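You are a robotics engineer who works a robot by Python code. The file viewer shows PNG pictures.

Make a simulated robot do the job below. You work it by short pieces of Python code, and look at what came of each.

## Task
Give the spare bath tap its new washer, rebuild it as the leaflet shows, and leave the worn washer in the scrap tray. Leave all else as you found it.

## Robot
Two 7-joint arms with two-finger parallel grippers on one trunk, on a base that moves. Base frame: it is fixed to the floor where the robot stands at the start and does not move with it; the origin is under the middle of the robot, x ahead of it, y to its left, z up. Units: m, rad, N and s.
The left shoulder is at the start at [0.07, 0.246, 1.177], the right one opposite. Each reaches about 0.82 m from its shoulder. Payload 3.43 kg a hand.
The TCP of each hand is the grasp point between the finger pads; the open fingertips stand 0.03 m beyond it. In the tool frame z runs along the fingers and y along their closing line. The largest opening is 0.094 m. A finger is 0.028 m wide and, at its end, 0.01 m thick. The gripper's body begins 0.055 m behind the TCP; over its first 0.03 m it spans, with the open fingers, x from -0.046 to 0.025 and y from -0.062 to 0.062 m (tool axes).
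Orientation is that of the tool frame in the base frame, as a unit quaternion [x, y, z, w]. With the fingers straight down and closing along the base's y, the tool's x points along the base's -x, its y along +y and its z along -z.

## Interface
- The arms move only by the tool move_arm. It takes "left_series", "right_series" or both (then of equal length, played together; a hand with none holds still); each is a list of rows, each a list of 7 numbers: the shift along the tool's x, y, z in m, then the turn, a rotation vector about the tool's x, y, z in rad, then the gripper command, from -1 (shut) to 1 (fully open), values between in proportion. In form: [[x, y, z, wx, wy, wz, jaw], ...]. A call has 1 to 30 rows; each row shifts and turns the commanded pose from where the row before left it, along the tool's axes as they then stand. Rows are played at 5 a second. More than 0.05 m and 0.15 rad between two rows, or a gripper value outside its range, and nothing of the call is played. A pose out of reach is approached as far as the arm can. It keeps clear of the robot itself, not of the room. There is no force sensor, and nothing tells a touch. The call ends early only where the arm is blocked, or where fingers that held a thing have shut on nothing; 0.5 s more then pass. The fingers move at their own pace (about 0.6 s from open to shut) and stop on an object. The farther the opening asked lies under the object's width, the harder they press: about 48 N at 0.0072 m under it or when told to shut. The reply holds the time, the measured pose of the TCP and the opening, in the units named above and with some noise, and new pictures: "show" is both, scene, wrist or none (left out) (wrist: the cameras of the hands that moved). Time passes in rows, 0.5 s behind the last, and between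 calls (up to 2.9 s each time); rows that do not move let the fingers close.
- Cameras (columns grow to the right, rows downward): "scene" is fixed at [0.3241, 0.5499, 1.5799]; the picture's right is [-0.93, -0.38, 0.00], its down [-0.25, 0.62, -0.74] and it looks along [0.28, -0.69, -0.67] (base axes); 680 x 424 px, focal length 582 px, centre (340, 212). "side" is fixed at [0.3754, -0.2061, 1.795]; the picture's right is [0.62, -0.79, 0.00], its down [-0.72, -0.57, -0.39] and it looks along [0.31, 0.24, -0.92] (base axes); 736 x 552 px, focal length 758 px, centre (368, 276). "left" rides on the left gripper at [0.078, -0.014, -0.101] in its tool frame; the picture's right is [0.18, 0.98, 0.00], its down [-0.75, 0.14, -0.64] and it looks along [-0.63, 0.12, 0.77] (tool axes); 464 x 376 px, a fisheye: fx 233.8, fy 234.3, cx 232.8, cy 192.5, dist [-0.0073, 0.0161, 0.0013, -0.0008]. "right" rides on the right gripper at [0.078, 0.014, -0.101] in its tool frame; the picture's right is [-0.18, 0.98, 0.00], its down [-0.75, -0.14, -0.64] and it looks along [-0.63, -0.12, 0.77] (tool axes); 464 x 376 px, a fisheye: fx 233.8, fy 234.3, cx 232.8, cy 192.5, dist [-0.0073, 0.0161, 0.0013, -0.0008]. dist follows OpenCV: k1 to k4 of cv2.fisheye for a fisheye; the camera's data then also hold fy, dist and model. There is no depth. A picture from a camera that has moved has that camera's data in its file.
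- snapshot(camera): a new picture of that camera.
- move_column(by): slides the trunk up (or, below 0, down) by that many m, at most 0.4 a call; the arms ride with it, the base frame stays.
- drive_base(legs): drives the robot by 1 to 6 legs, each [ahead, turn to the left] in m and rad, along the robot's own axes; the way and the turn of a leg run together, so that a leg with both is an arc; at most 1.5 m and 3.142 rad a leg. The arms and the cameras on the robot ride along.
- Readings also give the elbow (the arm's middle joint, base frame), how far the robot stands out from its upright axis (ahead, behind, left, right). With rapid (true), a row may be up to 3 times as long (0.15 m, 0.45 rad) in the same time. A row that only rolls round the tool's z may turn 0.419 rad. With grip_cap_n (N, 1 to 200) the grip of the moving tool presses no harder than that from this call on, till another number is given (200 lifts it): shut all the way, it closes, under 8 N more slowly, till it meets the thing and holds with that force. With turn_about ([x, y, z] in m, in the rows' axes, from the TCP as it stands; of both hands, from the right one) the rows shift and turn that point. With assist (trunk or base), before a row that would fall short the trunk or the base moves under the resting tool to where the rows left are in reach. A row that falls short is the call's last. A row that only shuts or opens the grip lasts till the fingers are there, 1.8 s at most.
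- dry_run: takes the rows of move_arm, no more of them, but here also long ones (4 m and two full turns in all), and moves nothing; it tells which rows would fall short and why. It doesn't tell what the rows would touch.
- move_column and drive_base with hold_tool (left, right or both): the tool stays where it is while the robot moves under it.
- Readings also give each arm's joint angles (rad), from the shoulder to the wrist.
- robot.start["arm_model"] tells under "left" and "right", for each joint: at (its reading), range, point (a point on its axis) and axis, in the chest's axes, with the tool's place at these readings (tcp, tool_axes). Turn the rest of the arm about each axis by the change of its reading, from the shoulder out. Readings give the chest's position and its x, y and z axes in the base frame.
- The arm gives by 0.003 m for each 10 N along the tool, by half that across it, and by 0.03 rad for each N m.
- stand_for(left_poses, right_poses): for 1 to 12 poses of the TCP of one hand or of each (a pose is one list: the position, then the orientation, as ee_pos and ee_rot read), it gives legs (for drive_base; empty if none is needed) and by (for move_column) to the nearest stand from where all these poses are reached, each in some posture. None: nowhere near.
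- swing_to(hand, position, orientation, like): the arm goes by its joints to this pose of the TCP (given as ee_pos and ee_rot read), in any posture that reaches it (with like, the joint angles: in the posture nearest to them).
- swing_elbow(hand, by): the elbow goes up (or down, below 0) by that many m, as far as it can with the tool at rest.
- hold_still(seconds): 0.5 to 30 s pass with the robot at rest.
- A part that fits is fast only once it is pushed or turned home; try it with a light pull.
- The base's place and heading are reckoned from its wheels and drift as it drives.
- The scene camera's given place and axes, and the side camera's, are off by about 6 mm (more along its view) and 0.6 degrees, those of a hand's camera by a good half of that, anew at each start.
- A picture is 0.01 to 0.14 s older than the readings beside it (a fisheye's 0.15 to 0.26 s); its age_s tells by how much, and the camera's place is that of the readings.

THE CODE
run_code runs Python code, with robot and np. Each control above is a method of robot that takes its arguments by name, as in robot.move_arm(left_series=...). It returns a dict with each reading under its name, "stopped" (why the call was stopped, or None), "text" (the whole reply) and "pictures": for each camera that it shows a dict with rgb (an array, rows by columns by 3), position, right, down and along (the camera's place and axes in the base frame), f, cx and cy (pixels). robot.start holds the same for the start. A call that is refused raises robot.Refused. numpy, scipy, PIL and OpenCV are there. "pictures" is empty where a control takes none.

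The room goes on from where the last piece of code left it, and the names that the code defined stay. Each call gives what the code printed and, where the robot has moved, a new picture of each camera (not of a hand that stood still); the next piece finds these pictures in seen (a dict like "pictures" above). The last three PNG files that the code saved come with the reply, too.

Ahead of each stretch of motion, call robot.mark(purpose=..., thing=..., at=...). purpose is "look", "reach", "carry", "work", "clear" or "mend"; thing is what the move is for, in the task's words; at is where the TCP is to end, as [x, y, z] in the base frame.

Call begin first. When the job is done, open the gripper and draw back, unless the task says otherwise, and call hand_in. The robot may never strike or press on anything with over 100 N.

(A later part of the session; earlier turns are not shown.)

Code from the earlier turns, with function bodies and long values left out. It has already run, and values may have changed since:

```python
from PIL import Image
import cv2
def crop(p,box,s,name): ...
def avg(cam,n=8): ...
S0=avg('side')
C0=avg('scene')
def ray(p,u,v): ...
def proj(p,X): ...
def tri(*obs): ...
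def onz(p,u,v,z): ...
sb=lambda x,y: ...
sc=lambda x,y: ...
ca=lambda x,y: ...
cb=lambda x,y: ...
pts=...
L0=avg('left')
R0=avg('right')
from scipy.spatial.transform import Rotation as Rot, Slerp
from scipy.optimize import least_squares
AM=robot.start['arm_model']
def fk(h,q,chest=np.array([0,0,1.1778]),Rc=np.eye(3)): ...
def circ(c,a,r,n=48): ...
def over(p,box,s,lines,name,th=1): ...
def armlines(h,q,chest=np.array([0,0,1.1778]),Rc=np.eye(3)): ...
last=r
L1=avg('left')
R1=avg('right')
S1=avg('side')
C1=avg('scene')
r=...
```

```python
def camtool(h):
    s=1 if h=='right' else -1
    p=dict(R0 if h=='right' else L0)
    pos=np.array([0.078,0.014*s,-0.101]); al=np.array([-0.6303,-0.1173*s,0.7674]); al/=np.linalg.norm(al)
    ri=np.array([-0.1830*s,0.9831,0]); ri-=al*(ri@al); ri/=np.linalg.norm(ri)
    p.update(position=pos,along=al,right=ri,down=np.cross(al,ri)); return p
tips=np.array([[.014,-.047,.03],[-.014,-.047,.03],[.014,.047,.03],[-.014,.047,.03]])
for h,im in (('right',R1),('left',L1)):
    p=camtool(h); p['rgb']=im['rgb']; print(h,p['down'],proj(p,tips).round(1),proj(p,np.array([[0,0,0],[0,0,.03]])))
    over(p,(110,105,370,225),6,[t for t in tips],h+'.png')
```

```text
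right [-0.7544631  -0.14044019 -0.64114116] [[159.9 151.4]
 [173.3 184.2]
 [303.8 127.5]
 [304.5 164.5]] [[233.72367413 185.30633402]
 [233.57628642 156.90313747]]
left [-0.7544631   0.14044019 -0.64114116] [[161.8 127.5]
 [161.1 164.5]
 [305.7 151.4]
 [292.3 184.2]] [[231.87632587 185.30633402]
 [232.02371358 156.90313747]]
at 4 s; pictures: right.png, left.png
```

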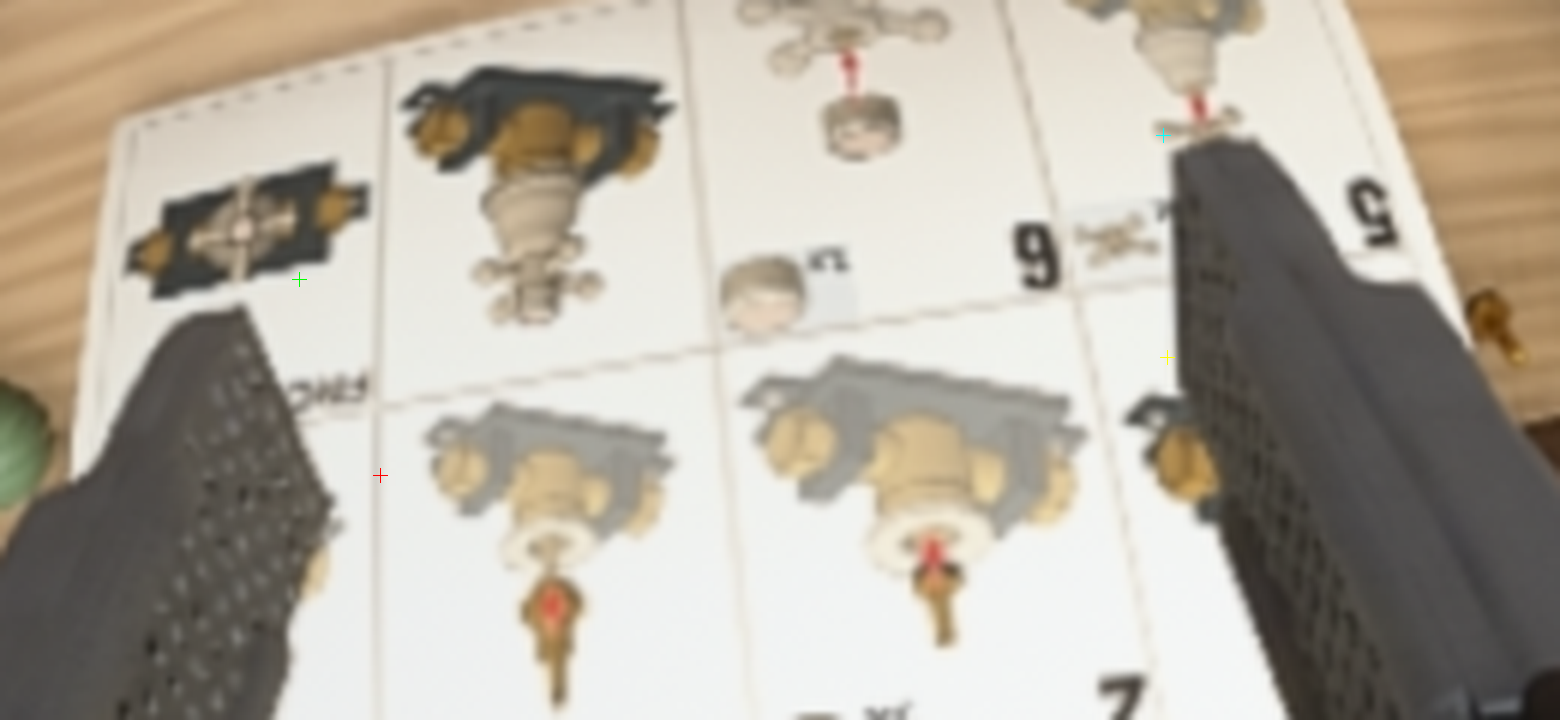

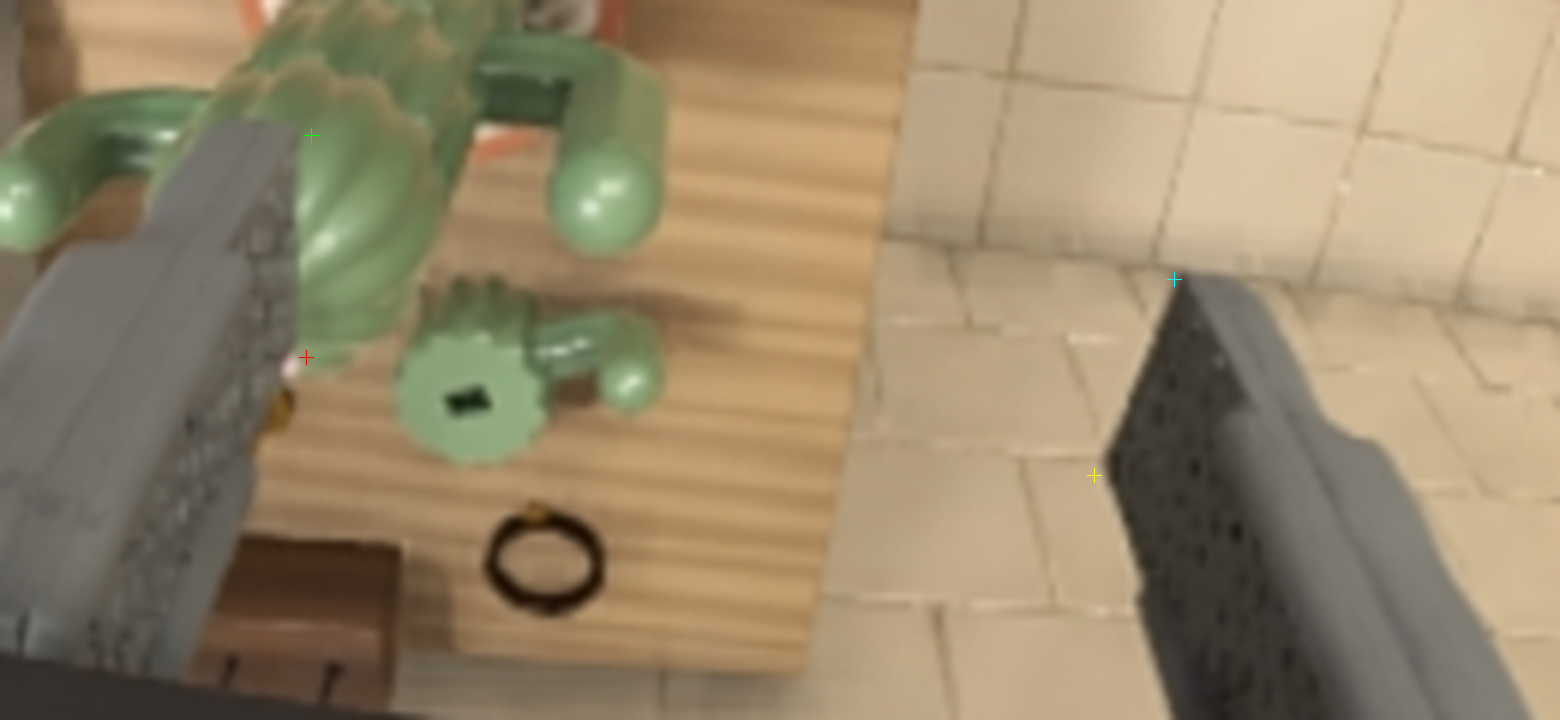

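```python
for p,n in ((S0,'side'),(S1,'side'),(C0,'scene'),(C1,'scene'),(L0,'left'),(L1,'left'),(R0,'right'),(R1,'right')): p['cam']=n
TR=camtool('right');TL=camtool('left');TR['cam']='right';TL['cam']='left'
la=lambda x,y:(L1,x/6,y/6); rb=lambda x,y:(R1,244+x/6,y/6); rc=lambda x,y:(R1,x/6,y/6)
sa=lambda x,y:(S0,370+x/3.5,30+y/3.5); cc=lambda x,y:(C0,80+x/4.5,10+y/4.5); cd=lambda x,y:(C0,270+x/6,60+y/6)
OB={k:list(v) for k,v in pts.items()}
def add(k,*o): OB.setdefault(k,[]).extend(o)
add('cap',la(570,110),rb(873,162)); add('ball+x',la(628,253),rb(832,276)); add('ball-x',rb(809,30)); add('ball-y',la(492,130),rb(716,160)); add('ball+y',la(762,84),rb(922,156))
add('plate-x+y',rb(762,32)); add('new top',rb(712,985)); add('new base',rb(685,945)); add('seg hole',la(1129,1031),rb(897,888)); add('segarm',la(1289,1011),rb(1018,842)); add('bead',la(1196,1143),rb(873,985))
add('armL',la(1265,830)); add('armR',la(678,832),rb(1045,735)); add('block top',la(1062,1177)) if False else None
add('leafBL',sa(2,742),cc(582,1275),la(668,536),rb(497,528)); add('leafBR',sa(955,1397),cc(1060,625),rc(777,750)); add('leafTL',sa(293,38),cc(20,567))
add('shaker',sa(72,967),cc(952,888),la(89,313),rb(229,294))
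add('plate-x-y',sb(643,947),rb(418,50)); add('plate+x-y',sb(853,658),rb(457,262)); add('plate+x+y',ca(131,925),la(1040,218),rb(785,232))
add('screw-y',sb(805,836),rb(397,160)); add('screw+y',ca(280,1043),la(1091,97))
add('hole1',cd(757,201),rc(224,711)); add('hole2',cd(368,153),rc(423,1003)); add('arm2',cd(612,104),rc(247,866)); add('tcornerR',cd(1018,218),rc(84,588)); add('spike',cd(463,447),(S0,484,392),rc(970,290))
TOOLOB={'right':[(110+243/6,105+305/6),(110+332/6,105+503/6),(110+1175/6,105+150/6),(110+1179/6,105+385/6)],
        'left':[(110+298/6,105+124/6),(110+295/6,105+345/6),(110+1182/6,105+272/6),(110+1106/6,105+465/6)]}
SCREW={'right':[(264/3,844/3),(401/3,849/3),(881/3,815/3),(1085/3,778/3)],'left':[(330/3,708/3),(514/3,740/3),(956/3,780/3),(1087/3,782/3)]}
CAL={n:np.zeros(6) for n in('side','scene','left','right')}
def corr(p,c=None,e=None):
    c=CAL[p['cam']] if c is None else c
    R=np.array([p['right'],p['down'],p['along']]).T; U,_,Vt=np.linalg.svd(R); R=U@Vt; pos=np.array(p['position'],float)
    if e is None: e=p.get('e')
    if e is not None: pos=pos+e[:3]; R=Rot.from_rotvec(e[3:]).as_matrix()@R
    pos=pos+R@c[:3]; R=R@Rot.from_rotvec(c[3:]).as_matrix()
    q=dict(p); q.update(position=pos,right=R[:,0],down=R[:,1],along=R[:,2]); return q
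def BA(verbose=True,sp=0.0007,sr=0.002):
    global PT,FG
    names=list(OB); cams=list(CAL); views=[]
    for k in names:
        for p,u,v in OB[k]:
            if not any(p is w for w in views): views.append(p)
    hv=[p for p in views if p['cam'] in('left','right')]
    idx=[[ (i,u,v) for i,k in enumerate(names) for (p,u,v) in OB[k] if p is w] for w in views]
    x0=np.concatenate([np.concatenate([CAL[c] for c in cams]),np.zeros(6*len(hv)),[.014,.047,.03,.023,-.06,.037,.02],np.concatenate([tri(*OB[k])[0] for k in names])])
    def un(x):
        c={n:x[6*i:6*i+6] for i,n in enumerate(cams)}; e=x[24:24+6*len(hv)].reshape(-1,6); o=24+6*len(hv)
        return c,e,x[o:o+7],x[o+7:].reshape(-1,3)
    def res(x,det=False):
        c,e,g,X=un(x); out=[];D=[]
        for w,ii in zip(views,idx):
            j=[k for k,p in enumerate(hv) if p is w]
            q=corr(w,c[w['cam']],e[j[0]] if j else np.zeros(6)); ii=np.array(ii)
            d=proj(q,X[ii[:,0].astype(int)])-ii[:,1:]; out.append(d.ravel()/0.4)
            D+=[(w['cam'],names[int(i)],dd.round(1)) for i,dd in zip(ii[:,0],d) if np.abs(dd).max()>0.8]
        T=np.array([[g[0],-g[1],g[2]],[-g[0],-g[1],g[2]],[g[0],g[1],g[2]],[-g[0],g[1],g[2]]])
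        Sx=np.array([[g[3],-g[5],g[4]],[g[3],-g[6],g[4]],[g[3],g[6],g[4]],[g[3],g[5],g[4]]])
        for h,t in(('right',TR),('left',TL)):
            q=corr(t,c[h],np.zeros(6)); d=proj(q,T)-TOOLOB[h]; out.append(d.ravel()/0.6); D.append((h,'tips',d.round(1).tolist()))
            d=proj(q,Sx)-SCREW[h]; out.append(d.ravel()/0.6); D.append((h,'screws',d.round(1).tolist()))
            for Xt,uv,sg in EXTRA[h]:
                d=proj(q,Xt)-uv; out.append(d/sg); D.append((h,'extra',d.round(1).tolist()))
            out.append(c[h]/[.003,.003,.005,.006,.006,.006])
        for n in('side','scene'): out.append(c[n]/[.007,.007,.012,.011,.011,.011])
        out.append((e/[sp,sp,sp,sr,sr,sr]).ravel())
        out.append((g-[.014,.047,.03,.023,-.06,.037,.02])/[.0007,.001,.0007,.004,.006,.02,.02])
        return D if det else np.concatenate(out)
    s=least_squares(res,x0,x_scale=1e-3,loss='soft_l1',f_scale=2.)
    c,e,FG,X=un(s.x); CAL.update(c); PT=dict(zip(names,X))
    for p,ee in zip(hv,e): p['e']=ee
    cov=np.linalg.inv(s.jac.T@s.jac); sd=un(np.sqrt(np.diag(cov)))
    if verbose:
        print('cost',s.cost,'n',len(s.fun)-len(x0))
        for n in cams: print(n,(c[n]*1000).round(1),(sd[0][n]*1000).round(1))
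        print('e',(e*1000).round(1)); print('g',FG.round(4))
        for d in res(s.x,True): print(d)
        for k,x,ss in zip(names,X,sd[3]): print(k,x.round(4),(ss*1000).round(1))
EXTRA={'left':[],'right':[]}
np.set_printoptions(suppress=True,linewidth=160)
BA()
```

```text
cost 32.590024191667325 n 118
side [-3.4 -2.4  7.6  5.5  2.7 -2.1] [2.6 2.5 2.8 3.2 3.1 2.4]
scene [ 1.1  3.4  4.7  1.2  1.4 -0.2] [2.3 2.7 2.6 2.7 2.9 2.9]
left [-0.6  1.2  1.   0.8  3.4  3.7] [0.3 0.8 2.4 3.6 2.4 1.9]
right [ 2.1 -3.4  8.2  2.3  3.  -1.2] [0.3 0.7 2.3 3.6 2.3 1.9]
e [[-0.1  0.   0.1 -0.2  0.5 -0.1]
 [ 0.1 -0.1 -0.   0.3 -0.2 -0.2]]
g [ 0.0138  0.048   0.0298  0.0253 -0.0645  0.0389  0.0213]
('right', 'leafBL', array([-0.9,  0.2]))
('right', 'tips', [[0.2, -0.0], [-0.1, 0.5], [0.1, 0.0], [-0.2, -0.8]])
('right', 'screws', [[0.1, -0.1], [-0.1, -0.0], [0.1, 0.4], [-0.1, -0.2]])
('left', 'tips', [[0.1, 0.2], [-0.0, 0.2], [0.3, -0.3], [-0.3, 0.1]])
('left', 'screws', [[0.1, -0.1], [-0.1, -0.2], [-0.4, 0.1], [0.3, 0.3]])
cap [0.6064 0.1223 1.0093] [1.5 0.8 2.8]
ball+x [0.6374 0.1253 0.9886] [1.6 0.8 2.8]
ball+y [0.6032 0.1533 0.9881] [1.6 0.8 2.8]
ball-x [0.575  0.1194 0.9884] [1.5 0.9 2.9]
ball-y [0.6095 0.0915 0.9883] [1.5 0.8 2.8]
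plate-x+y [0.5665 0.1784 0.8684] [1.8 1.  3.3]
new top [0.9167 0.1636 0.8972] [2.5 1.1 3.4]
new base [0.9161 0.1632 0.8687] [2.5 1.1 3.5]
flower [0.7364 0.2196 1.0881] [1.8 0.9 2.6]
armL [0.7322 0.2758 1.0325] [1.8 1.  2.8]
armR [0.7397 0.1639 1.0466] [1.7 0.8 2.7]
seg hole [0.8776 0.2416 0.9014] [2.4 1.1 3.3]
segarm [0.8537 0.2919 0.9123] [2.3 1.2 3.3]
bead [0.9488 0.2669 0.868 ] [2.7 1.3 3.6]
block bottom [0.9774 0.2155 0.8641] [2.8 1.3 3.7]
block top [0.9765 0.2152 0.9115] [2.7 1.2 3.5]
leafBL [0.7382 0.074  0.8658] [2.  1.  3.3]
leafBR [ 0.7431 -0.3454  0.864 ] [2.3 2.2 3.7]
leafTL [0.8874 0.0758 1.126 ] [2.1 0.9 2.7]
shaker [ 0.6386 -0.0319  0.9932] [1.6 0.9 2.8]
plate-x-y [0.5777 0.06   0.8675] [1.8 1.4 4.8]
plate+x-y [0.6469 0.0671 0.8638] [2.2 1.8 5.9]
plate+x+y [0.6347 0.1851 0.8692] [1.8 1.  3.3]
screw-y [0.613  0.0504 0.8664] [2.  1.6 5.3]
screw+y [0.5996 0.195  0.8686] [1.9 1.2 3.7]
hole1 [ 0.6403 -0.5604  0.9   ] [2.5 6.3 5.4]
hole2 [ 0.7876 -0.5357  0.9013] [4.  7.8 6.6]
arm2 [ 0.6963 -0.5539  0.9321] [2.9 7.4 5.9]
tcornerR [ 0.5621 -0.6632  0.8542] [2.5 6.9 5.6]
spike [ 0.6057 -0.1724  1.0448] [1.6 1.3 2.8]
at 4 s; pictures: none, as the robot has not moved
```

```python
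def Rdown(yaw): return Rot.from_euler('z',yaw,degrees=True)*Rot.from_quat([0,1,0,0])
def jaw(g): return float(np.clip(2*g/0.094-1,-1,1))
def fkread(r,h):
    Rc=np.array(r['chest axes']).T; t,R,p,a=fk(h,r[h+'_joint angles'],np.array(r['chest position']),Rc); return t,R,p,a
CMD={h:[np.array(last[h+'_ee_pos'],float),Rot.from_quat(last[h+'_ee_rot']),0.094] for h in('left','right')}
LOG=[]
def seg(p0,p1,n,ease=True):
    t=np.arange(1,n+1)/n
    if ease: t=0.5*t+0.5*(3*t**2-2*t**3)
    return [np.array(p0)+(np.array(p1)-np.array(p0))*s for s in t]
def flow(way,step=0.035,rad=0.03,v0=0.012,v1=0.008,acc=0.012):
    way=[np.array(w,float) for w in way]; P=[way[0]]
    for a,b,c in zip(way,way[1:],way[2:]):
        r=min(rad,np.linalg.norm(b-a)/2,np.linalg.norm(c-b)/2)
        s=b+(a-b)/np.linalg.norm(a-b)*r; e=b+(c-b)/np.linalg.norm(c-b)*r
        P+=[(1-t)**2*s+2*t*(1-t)*b+t*t*e for t in np.linspace(0,1,12)]
    P=np.array(P+[way[-1]]); S=np.r_[0,np.cumsum(np.linalg.norm(np.diff(P,axis=0),axis=1))]; Lt=S[-1]
    s=np.linspace(0,Lt,400); v=np.minimum(step,np.minimum(np.sqrt(v0**2+2*acc*s),np.sqrt(v1**2+2*acc*(Lt-s))))
    T=np.r_[0,np.cumsum(np.diff(s)/v[1:])]; n=int(np.ceil(T[-1])); ss=np.interp(np.arange(1,n+1)/n*T[-1],T,s)
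    return [np.array([np.interp(x,S,P[:,k]) for k in range(3)]) for x in ss]
def rows(h,ps,R1=None,gap=None):
    p,R,g=CMD[h]; n=len(ps); R0_=R; out=[]
    gs=[g]*n if gap is None else (list(gap) if np.ndim(gap) else list(np.linspace(g,gap,n+1)[1:]))
    for i,q in enumerate(ps):
        if R1 is None: Rn=R
        elif isinstance(R1,list): Rn=R1[i]
        else: Rn=R0_*Rot.from_rotvec((R0_.inv()*R1).as_rotvec()*min(1,(i+1)/max(1,n-1)))
        out.append([float(x) for x in list(R.inv().apply(q-p))+list((R.inv()*Rn).as_rotvec())+[jaw(gs[i])]]); p=np.array(q,float);R=Rn
    return out,[p,R,gs[-1]]
def report(r,hs):
    global last; last=r
    for h in hs:
        p=np.array(r[h+'_ee_pos']); R=Rot.from_quat(r[h+'_ee_rot']); t,Rf,_,_=fkread(r,h)
        print(h,'t',r['time'],'cmd',CMD[h][0].round(4),'read-cmd',((p-CMD[h][0])*1000).round(1),'fk-cmd',((t-CMD[h][0])*1000).round(1),'rot',((R*CMD[h][1].inv()).as_rotvec()*1000).round(0),'gap',r[h+'_finger_gap'],'stopped',r['stopped'])
        LOG.append((h,r,[CMD[h][0].copy(),CMD[h][1],CMD[h][2]]))
    if r['stopped']: print(r['text'])
def go(h,ps,R1=None,gap=None,dry=False,**kw):
    rw,new=rows(h,ps,R1,gap)
    if dry: print(len(rw),robot.dry_run(**{h+'_series':rw})['text']); return
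    r=robot.move_arm(**{h+'_series':rw},**kw); CMD[h]=new; report(r,[h]); return r
def look(h,n=6):
    p=avg(h,n); p['cam']=h
    if h in('left','right'):
        t=camtool(h); c,R,_=CMD[h]; p['cmd']=[c.copy(),R]; p['read']=last
        print('cam-cmd',((p['position']-(c+R.apply(t['position'])))*1000).round(1))
    return p
def at(h): return CMD[h][0].copy()
def mark(purpose,thing,a): robot.mark(purpose=purpose,thing=thing,at=[float(x) for x in a])
YAW=5.6; RD=Rdown(YAW); TAP=np.array([0.6063,0.1223])
tgt=np.r_[TAP,1.075]
path=flow([at('right'),np.r_[TAP,1.11],tgt])
rw,_=rows('right',path,RD,0.042)
def wr(d): return [float(x) for x in RD.inv().apply(d)]+[0,0,0,0]
W=[tgt,[.548,-.08,1.06],[.548,-.08,.893],[.545,0,.893],[.545,.1,.893],[.53,.19,.893],[.53,.19,1.07],[.606,.122,.95],[.606,.122,1.15],[.64,-.4,1.15],[.64,-.4,.92]]
print(len(rw),robot.dry_run(right_series=rw+[wr(np.array(b)-a) for a,b in zip(W,W[1:])])['text'])
mark('reach','cap of the spare bath tap',tgt)
r=go('right',path,RD,0.042); print(r['text'])
R2=look('right'); crop(R2,(140,40,330,230),7,'a.png')
```

```text
11 right hand would fall short: row 20, 21 (row 20: joint 1, 7 at its end (1 is at the shoulder); short by 0.107 m and 0.035 rad; another posture of the arm reaches the last pose; with assist the robot looks for a place from which the rows are in reach)
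right t 6.9 cmd [0.6063 0.1223 1.075 ] read-cmd [ 0.8 -1.1  0.2] fk-cmd [ 0.8 -2.1 -0.9] rot [-0.  2.  2.] gap 0.042 stopped None
time: 6.9
left_ee_pos: [0.6896, 0.2916, 1.1685]
left_ee_rot: [-0.003, 1.0, -0.001, 0.0]
left_finger_gap: 0.094
left_joint angles: [2.96, -0.281, -0.267, 2.073, 0.698, -1.166, -0.12]
left_elbow: [0.4165, 0.1727, 1.5205]
right_ee_pos: [0.6071, 0.1212, 1.0752]
right_ee_rot: [-0.05, 0.999, 0.0, -0.001]
right_finger_gap: 0.042
right_joint angles: [2.098, -0.086, 1.237, 1.714, 1.691, 1.381, -2.028]
right_elbow: [0.5927, -0.1932, 1.385]
right joints allow a turn about the tool's z of: [4.887, -0.873]
trunk travel left (down, up): [-0.827, 0.013]
robot x, y, heading: [0.2661, -0.0011, 0.004]
stands out: [0.472, 0.272, 0.352, 0.309]
chest position: [0.2698, -0.0011, 1.2463]
chest axes: [[1.0, 0.0027, 0.0001], [-0.0027, 1.0, -0.0004], [-0.0001, 0.0004, 1.0]]
cam-cmd [-0.   0.3  0.2]
at 7 s; pictures: scene, right, side, a.png
```

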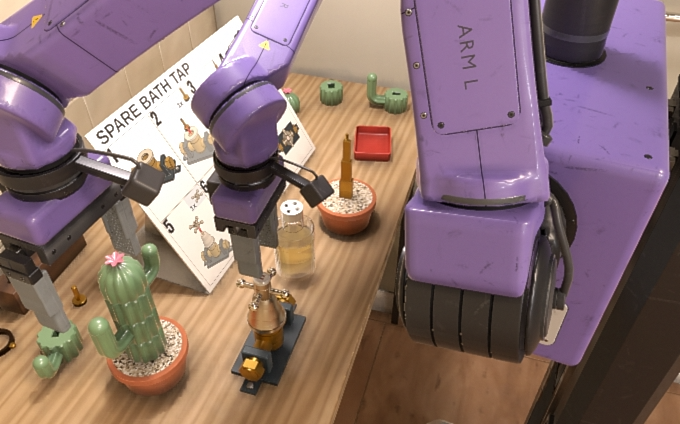

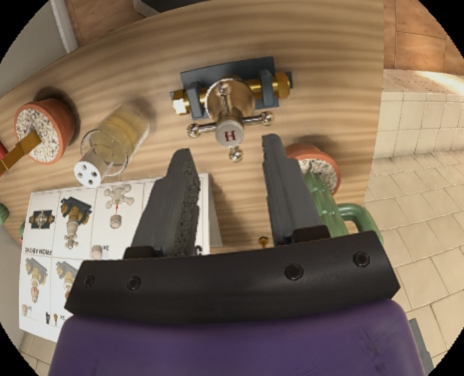

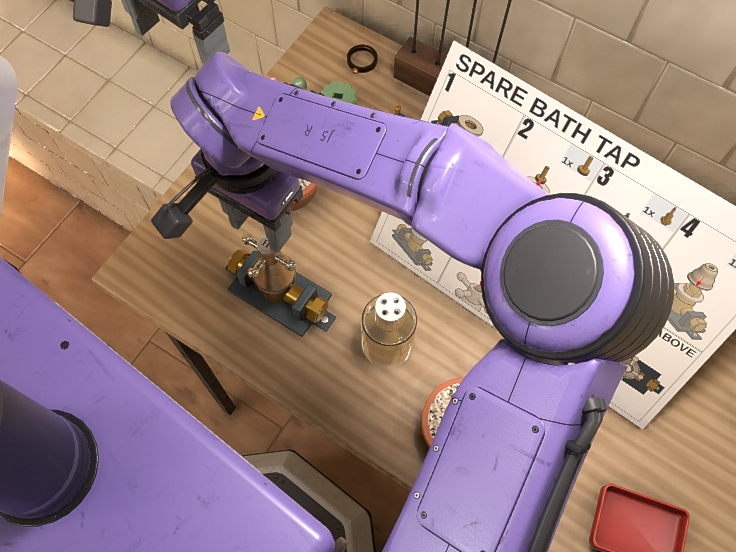

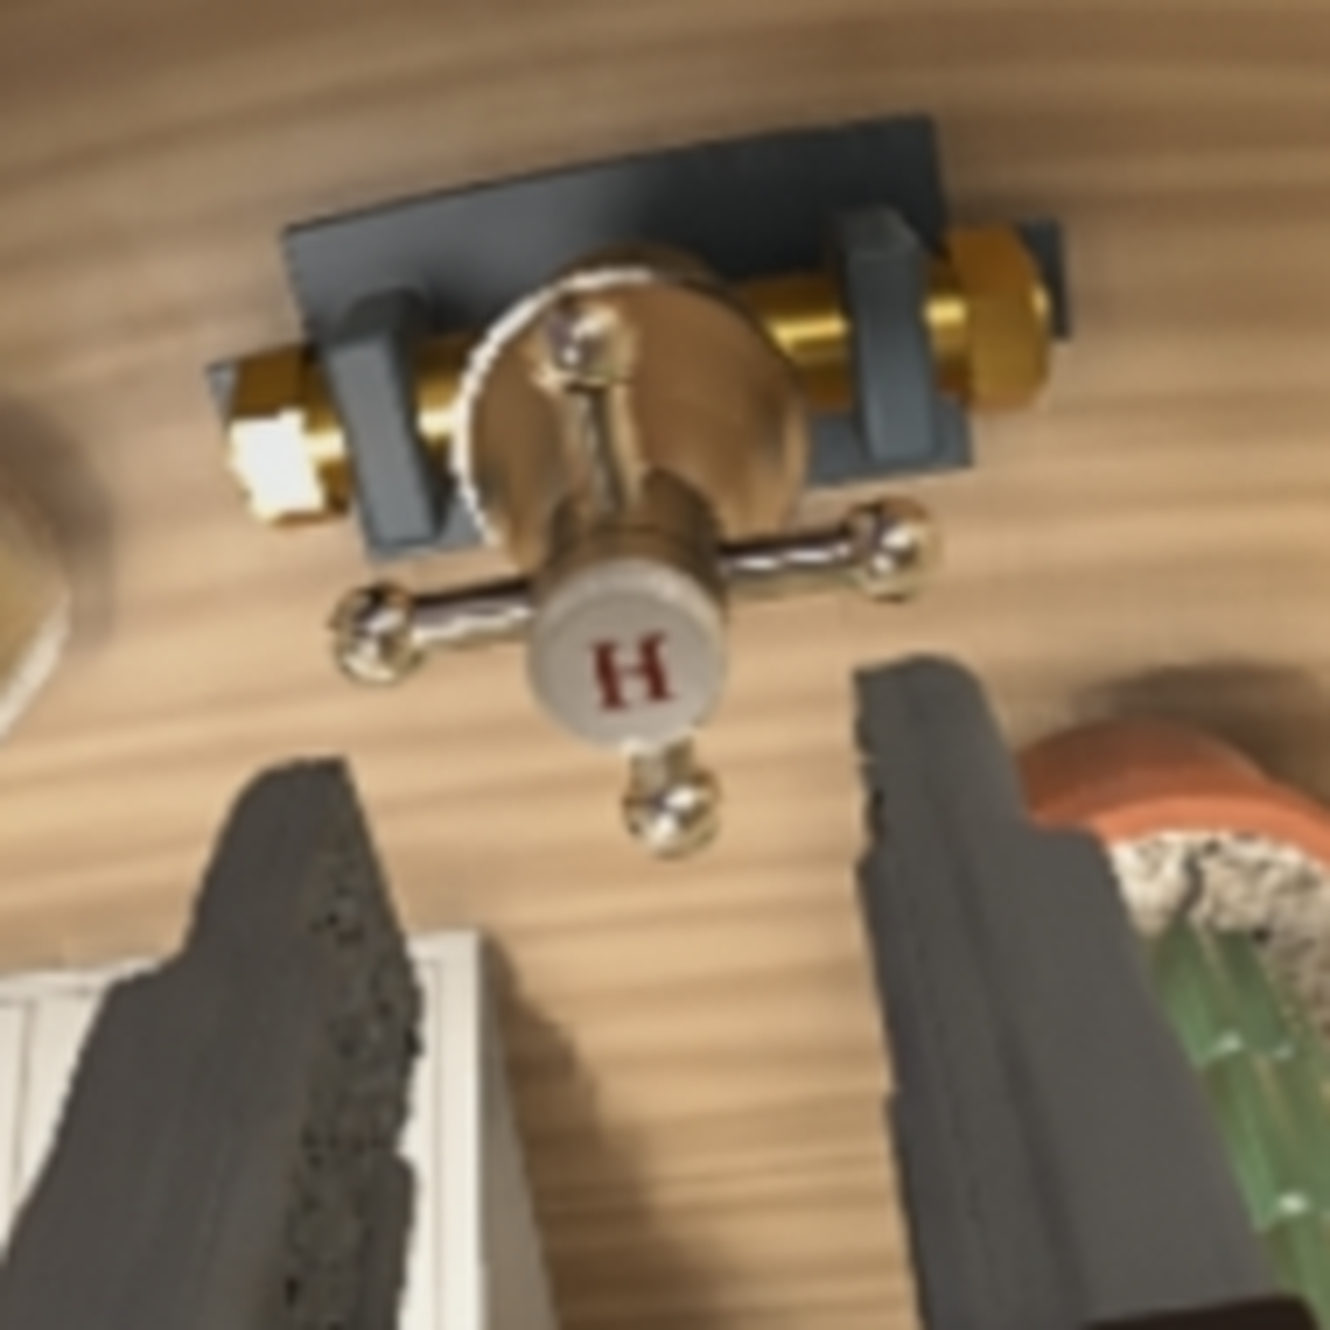

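```python
r2=lambda x,y:(R2,140+x/7,40+y/7)
add('cap',r2(631,668));add('ball+x',r2(672,811));add('ball-y',r2(379,634));add('ball+y',r2(893,548));add('ball-x',r2(585,340))
add('plate-x-y',r2(283,234));add('plate-x+y',r2(934,119));add('plate+x+y',r2(972,464));add('plate+x-y',r2(368,563));add('leafBL',r2(481,931))
BA()
C2=look('scene');S2=look('side')
Z=[0,0,1]
c=np.mean([PT[k] for k in('ball+x','ball-x','ball+y','ball-y')],0); print(c, np.degrees(np.arctan2(*(PT['plate-x+y']-PT['plate-x-y'])[:2])), np.degrees(np.arctan2(*(PT['ball+y']-PT['ball-y'])[:2])))
zt=PT['cap'][2]
Ls=[circ([c[0],c[1],z],Z,r_) for z,r_ in[(zt,.011),(zt-.012,.011),(zt-.035,.011),(zt-.08,.026)]]
over(corr(R2),(180,60,290,170),11,Ls,'a.png'); over(corr(C1),(225,255,305,365),11,Ls,'b.png')
def tiplines(h,gap=None):
    p,R,g=CMD[h]; g=(gap or g)/2+0.001
    return [p+R.apply([[.014,s*g,0],[.014,s*g,.03],[-.014,s*g,.03],[-.014,s*g,0],[-.014,s*g,.03],[-.014,s*(g+.009),.03],[.014,s*(g+.009),.03],[.014,s*g,.03]]) for s in(1,-1)]
over(corr(C2),(220,215,300,325),11,tiplines('right'),'c.png')
```

```text
cost 38.19971600503408 n 138
side [-4.1 -1.5  7.4  6.4  4.3 -2.7] [2.5 2.4 2.8 3.  2.9 2.3]
scene [1.4 4.9 4.  2.  0.7 0.4] [2.3 2.5 2.5 2.5 2.8 2.7]
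left [-0.6  1.   1.4 -0.3  3.6  3.7] [0.3 0.7 2.3 3.4 2.3 1.9]
right [ 2.1 -3.6  8.7  1.1  2.9 -1.2] [0.3 0.7 2.2 3.3 2.2 1.8]
e [[-0.   0.2 -0.2  0.1  0.4 -0. ]
 [ 0.2 -0.2 -0.3 -0.3 -0.4 -0.2]
 [-0.1 -0.   0.5  0.2 -0.  -0.1]]
g [ 0.0138  0.0479  0.0298  0.0252 -0.0641  0.0388  0.0212]
('right', 'tips', [[0.2, -0.0], [-0.0, 0.4], [0.1, 0.0], [-0.2, -0.7]])
('right', 'screws', [[0.2, -0.2], [-0.1, -0.0], [0.1, 0.4], [-0.1, -0.2]])
('left', 'tips', [[0.0, 0.2], [-0.0, 0.2], [0.3, -0.3], [-0.3, 0.1]])
('left', 'screws', [[0.1, -0.1], [-0.1, -0.2], [-0.3, 0.1], [0.4, 0.2]])
cap [0.6071 0.1223 1.0079] [1.4 0.6 2.5]
ball+x [0.6381 0.125  0.987 ] [1.5 0.6 2.5]
ball+y [0.6038 0.1534 0.9866] [1.4 0.6 2.5]
ball-x [0.5757 0.1197 0.9866] [1.4 0.6 2.5]
ball-y [0.61   0.0913 0.9867] [1.4 0.6 2.5]
plate-x+y [0.5675 0.1784 0.8663] [1.6 0.8 2.9]
new top [0.9182 0.1637 0.8957] [2.3 1.  3. ]
new base [0.9177 0.1633 0.8671] [2.4 1.  3.1]
flower [0.7372 0.2199 1.0868] [1.7 0.8 2.4]
armL [0.7331 0.2761 1.031 ] [1.7 0.8 2.5]
armR [0.7406 0.164  1.0454] [1.6 0.7 2.4]
seg hole [0.879  0.2419 0.8998] [2.2 1.  3. ]
segarm [0.8551 0.2923 0.9106] [2.1 1.1 2.9]
bead [0.9505 0.2672 0.8664] [2.5 1.1 3.2]
block bottom [0.9792 0.2156 0.8625] [2.6 1.2 3.3]
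block top [0.9782 0.2154 0.9101] [2.5 1.1 3.1]
leafBL [0.7394 0.0741 0.8639] [1.9 0.9 2.9]
leafBR [ 0.7442 -0.3464  0.8626] [2.2 2.  3.3]
leafTL [0.8884 0.0758 1.1251] [2.  0.9 2.4]
shaker [ 0.6393 -0.0322  0.9917] [1.5 0.8 2.5]
plate-x-y [0.5786 0.0598 0.8657] [1.6 0.8 3. ]
plate+x-y [0.6469 0.0655 0.8663] [1.7 0.8 3.1]
plate+x+y [0.6356 0.1848 0.8667] [1.7 0.8 2.9]
screw-y [0.6138 0.0501 0.865 ] [1.8 1.5 5.1]
screw+y [0.6003 0.1952 0.8668] [1.7 1.1 3.4]
hole1 [ 0.6412 -0.5623  0.8984] [2.4 6.  5.1]
hole2 [ 0.789  -0.5379  0.8997] [3.8 7.6 6.3]
arm2 [ 0.6973 -0.5559  0.9306] [2.9 7.2 5.6]
tcornerR [ 0.5628 -0.6653  0.8526] [2.4 6.6 5.3]
spike [ 0.6063 -0.173   1.0436] [1.5 1.1 2.5]
[0.60688212 0.12235097 0.98672064] -5.379567527546626 -5.673311320142903
at 7 s; pictures: a.png, b.png, c.png
```

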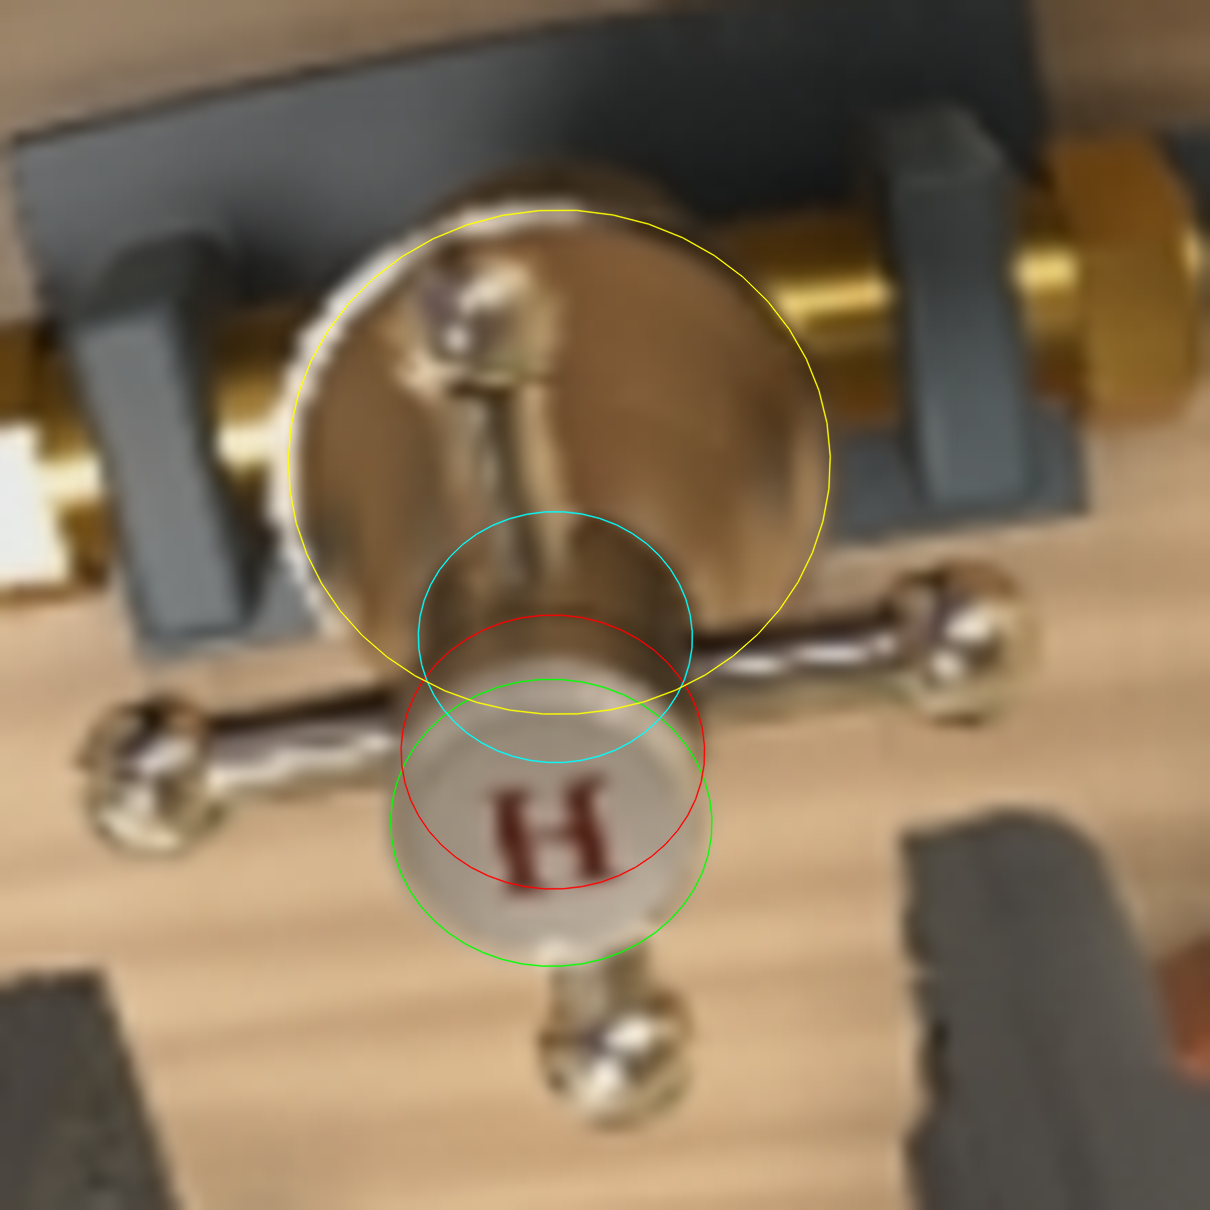

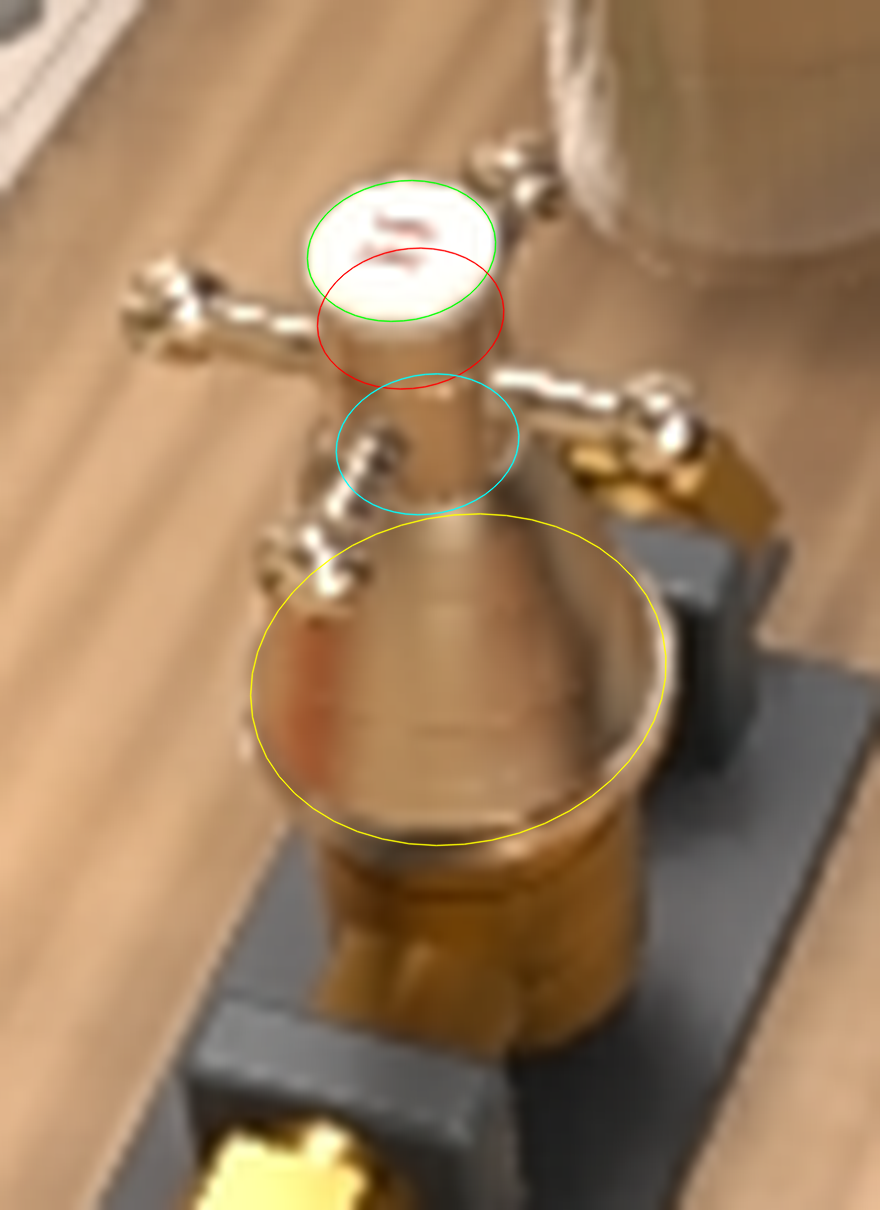

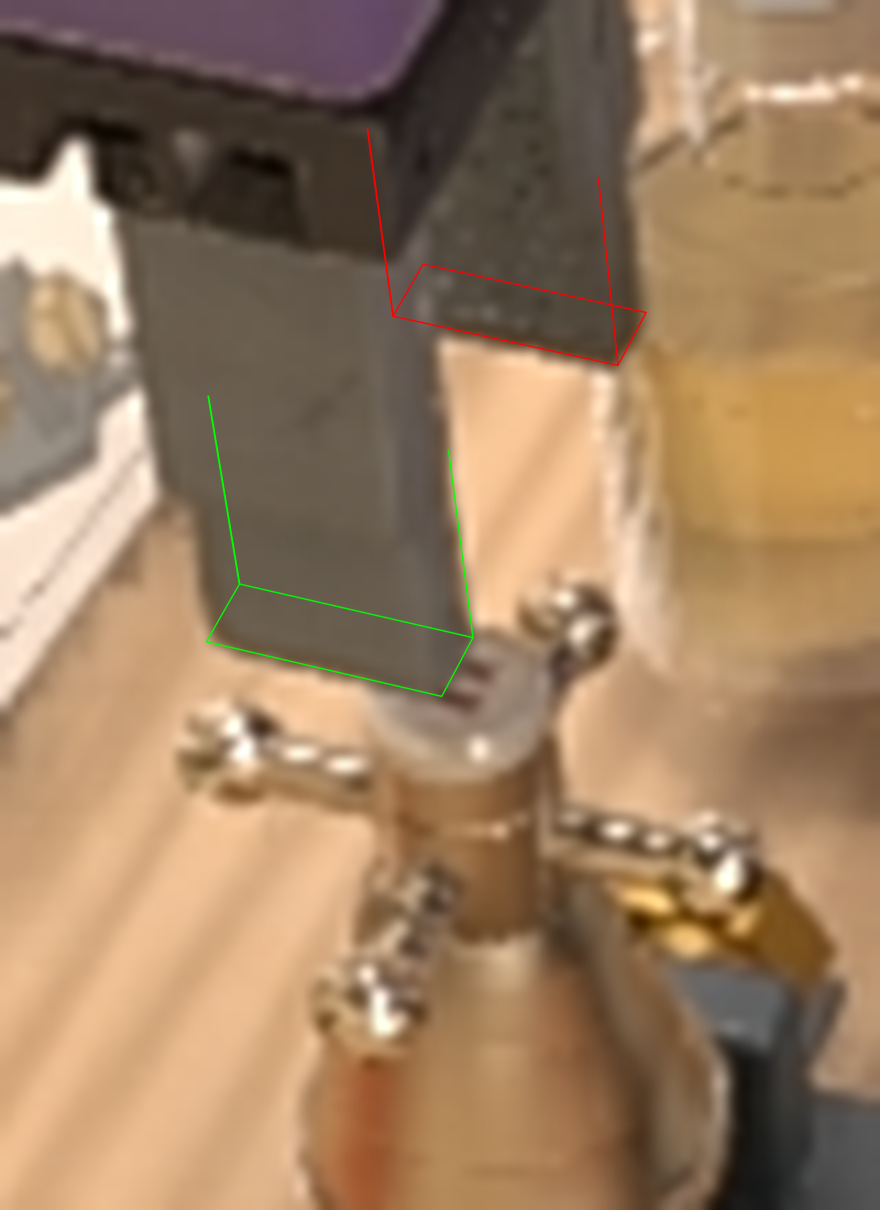

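```python
TAP=np.array([0.6068,0.1223])
G={'cap':np.r_[TAP,1.028]}
mark('reach','cap of the spare bath tap',G['cap'])
r=go('right',seg(at('right'),G['cap'],4),gap=0.036)
R3=look('right');C3=look('scene')
Ls=[circ([c[0],c[1],z],Z,r_) for z,r_ in[(zt,.0115),(zt-.013,.0115)]]+[PT[k] for k in('cap','ball+x','ball-x','ball+y','ball-y','plate-x+y','plate-x-y')]
over(corr(R3),(160,70,300,210),9,Ls+tiplines('right'),'a.png'); over(corr(C3),(220,235,300,345),11,Ls+tiplines('right'),'b.png')
```

```text
right t 8.2 cmd [0.6068 0.1223 1.028 ] read-cmd [-0.2  0.  -0.1] fk-cmd [ 0.1 -2.3  1. ] rot [-0.  2.  2.] gap 0.0362 stopped None
cam-cmd [0.7 1.2 0.8]
at 8 s; pictures: scene, right, side, a.png, b.png
```

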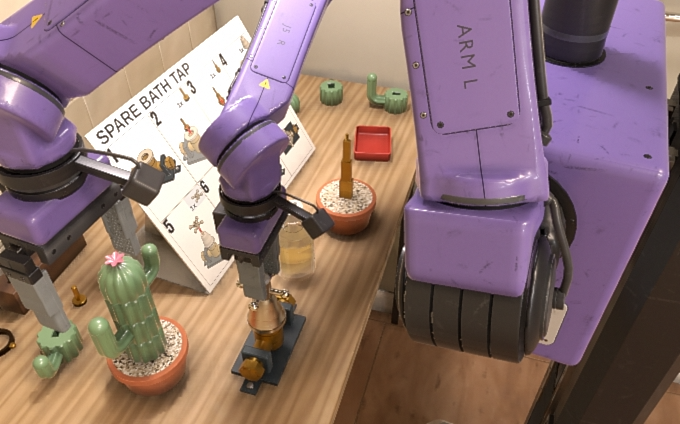

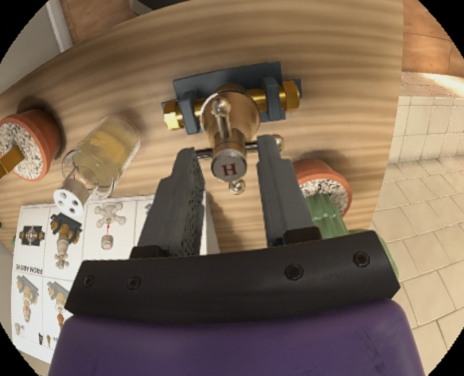

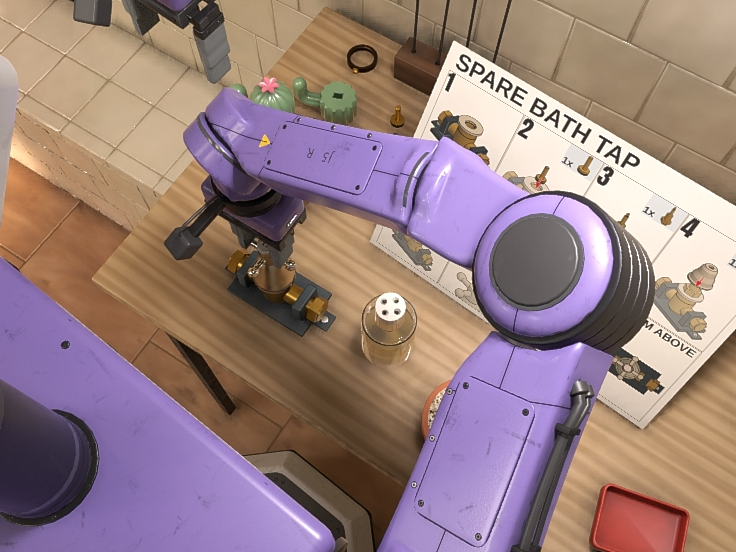

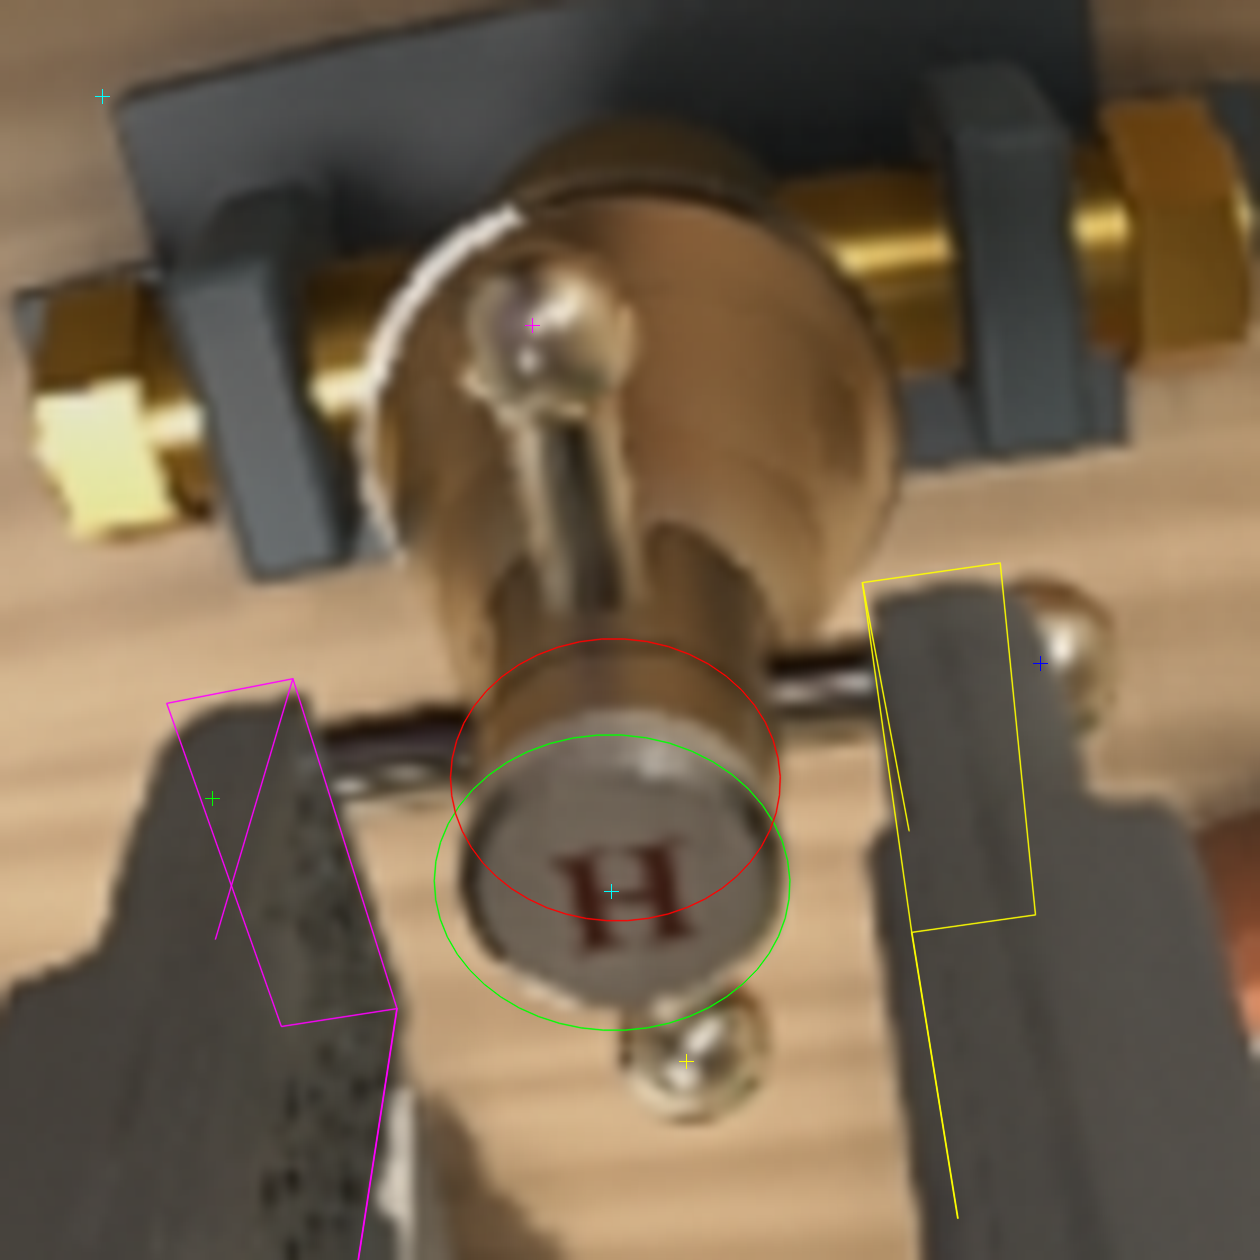

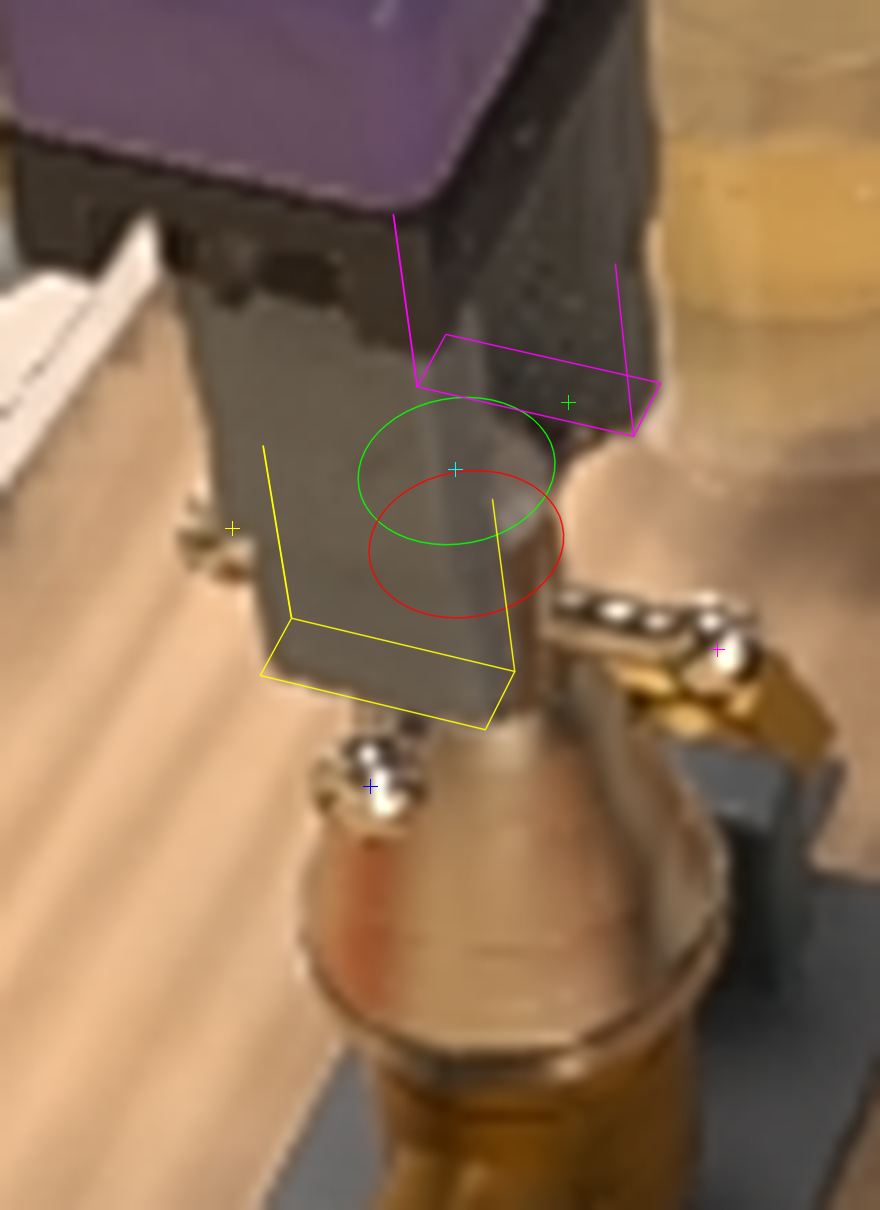

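```python
def usecmd(p):
    t=camtool(p['cam']); c,R=p['cmd']; p['raw']={k:p[k] for k in('position','right','down','along')}
    p.update(position=c+R.apply(t['position']),right=R.apply(t['right']),down=R.apply(t['down']),along=R.apply(t['along'])); return p
_look=look
def look(h,n=6):
    p=_look(h,n)
    return usecmd(p) if h in('left','right') else p
usecmd(R3)
mark('work','cap of the spare bath tap',G['cap']+[0,0,.03])
r=go('right',[at('right')],gap=0.0,grip_cap_n=30)
R4=look('right')
r=go('right',[G['cap']+[0,0,d] for d in(.003,.007,.013,.021,.03)])
R5=look('right');C5=look('scene');S5=look('side')
crop(R4,(160,70,300,210),7,'a.png');crop(R5,(160,70,300,210),9,'b.png');crop(C5,(220,235,300,345),10,'c.png')
```

```text
right t 9.2 cmd [0.6068 0.1223 1.028 ] read-cmd [ 0.  -0.4 -0.4] fk-cmd [ 0.1 -3.   0.2] rot [-2.  2.  2.] gap 0.0203 stopped None
cam-cmd [0.9 0.9 0.6]
right t 10.8 cmd [0.6068 0.1223 1.058 ] read-cmd [ 0.2 -1.   1.4] fk-cmd [-1.2 -1.2  0.9] rot [ 2.  0. -2.] gap 0.0003 stopped stopped in row 5 (right hand): the held thing left the tool; the commanded pose is now the measured one
time: 10.8
left_ee_pos: [0.6899, 0.2908, 1.1693]
left_ee_rot: [-0.002, 1.0, -0.001, 0.0]
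left_finger_gap: 0.094
left_joint angles: [2.958, -0.281, -0.267, 2.073, 0.698, -1.164, -0.122]
left_elbow: [0.4165, 0.1727, 1.5205]
right_ee_pos: [0.607, 0.1213, 1.0594]
right_ee_rot: [-0.048, 0.999, 0.001, 0.0]
right_finger_gap: 0.0003
right_joint angles: [2.08, -0.099, 1.21, 1.721, 1.684, 1.335, -1.998]
right_elbow: [0.596, -0.1893, 1.3758]
right joints allow a turn about the tool's z of: [5.061, -0.873]
trunk travel left (down, up): [-0.827, 0.013]
robot x, y, heading: [0.2661, -0.0011, 0.004]
stands out: [0.473, 0.272, 0.351, 0.309]
chest position: [0.2692, -0.0004, 1.2475]
chest axes: [[1.0, 0.0027, -0.0006], [-0.0027, 1.0, -0.0003], [0.0006, 0.0003, 1.0]]
stopped in row 5 (right hand): the held thing left the tool; the commanded pose is now the measured one
cam-cmd [ 0.3 -0.3 -0.7]
at 11 s; pictures: scene, right, side, a.png, b.png, c.png
```

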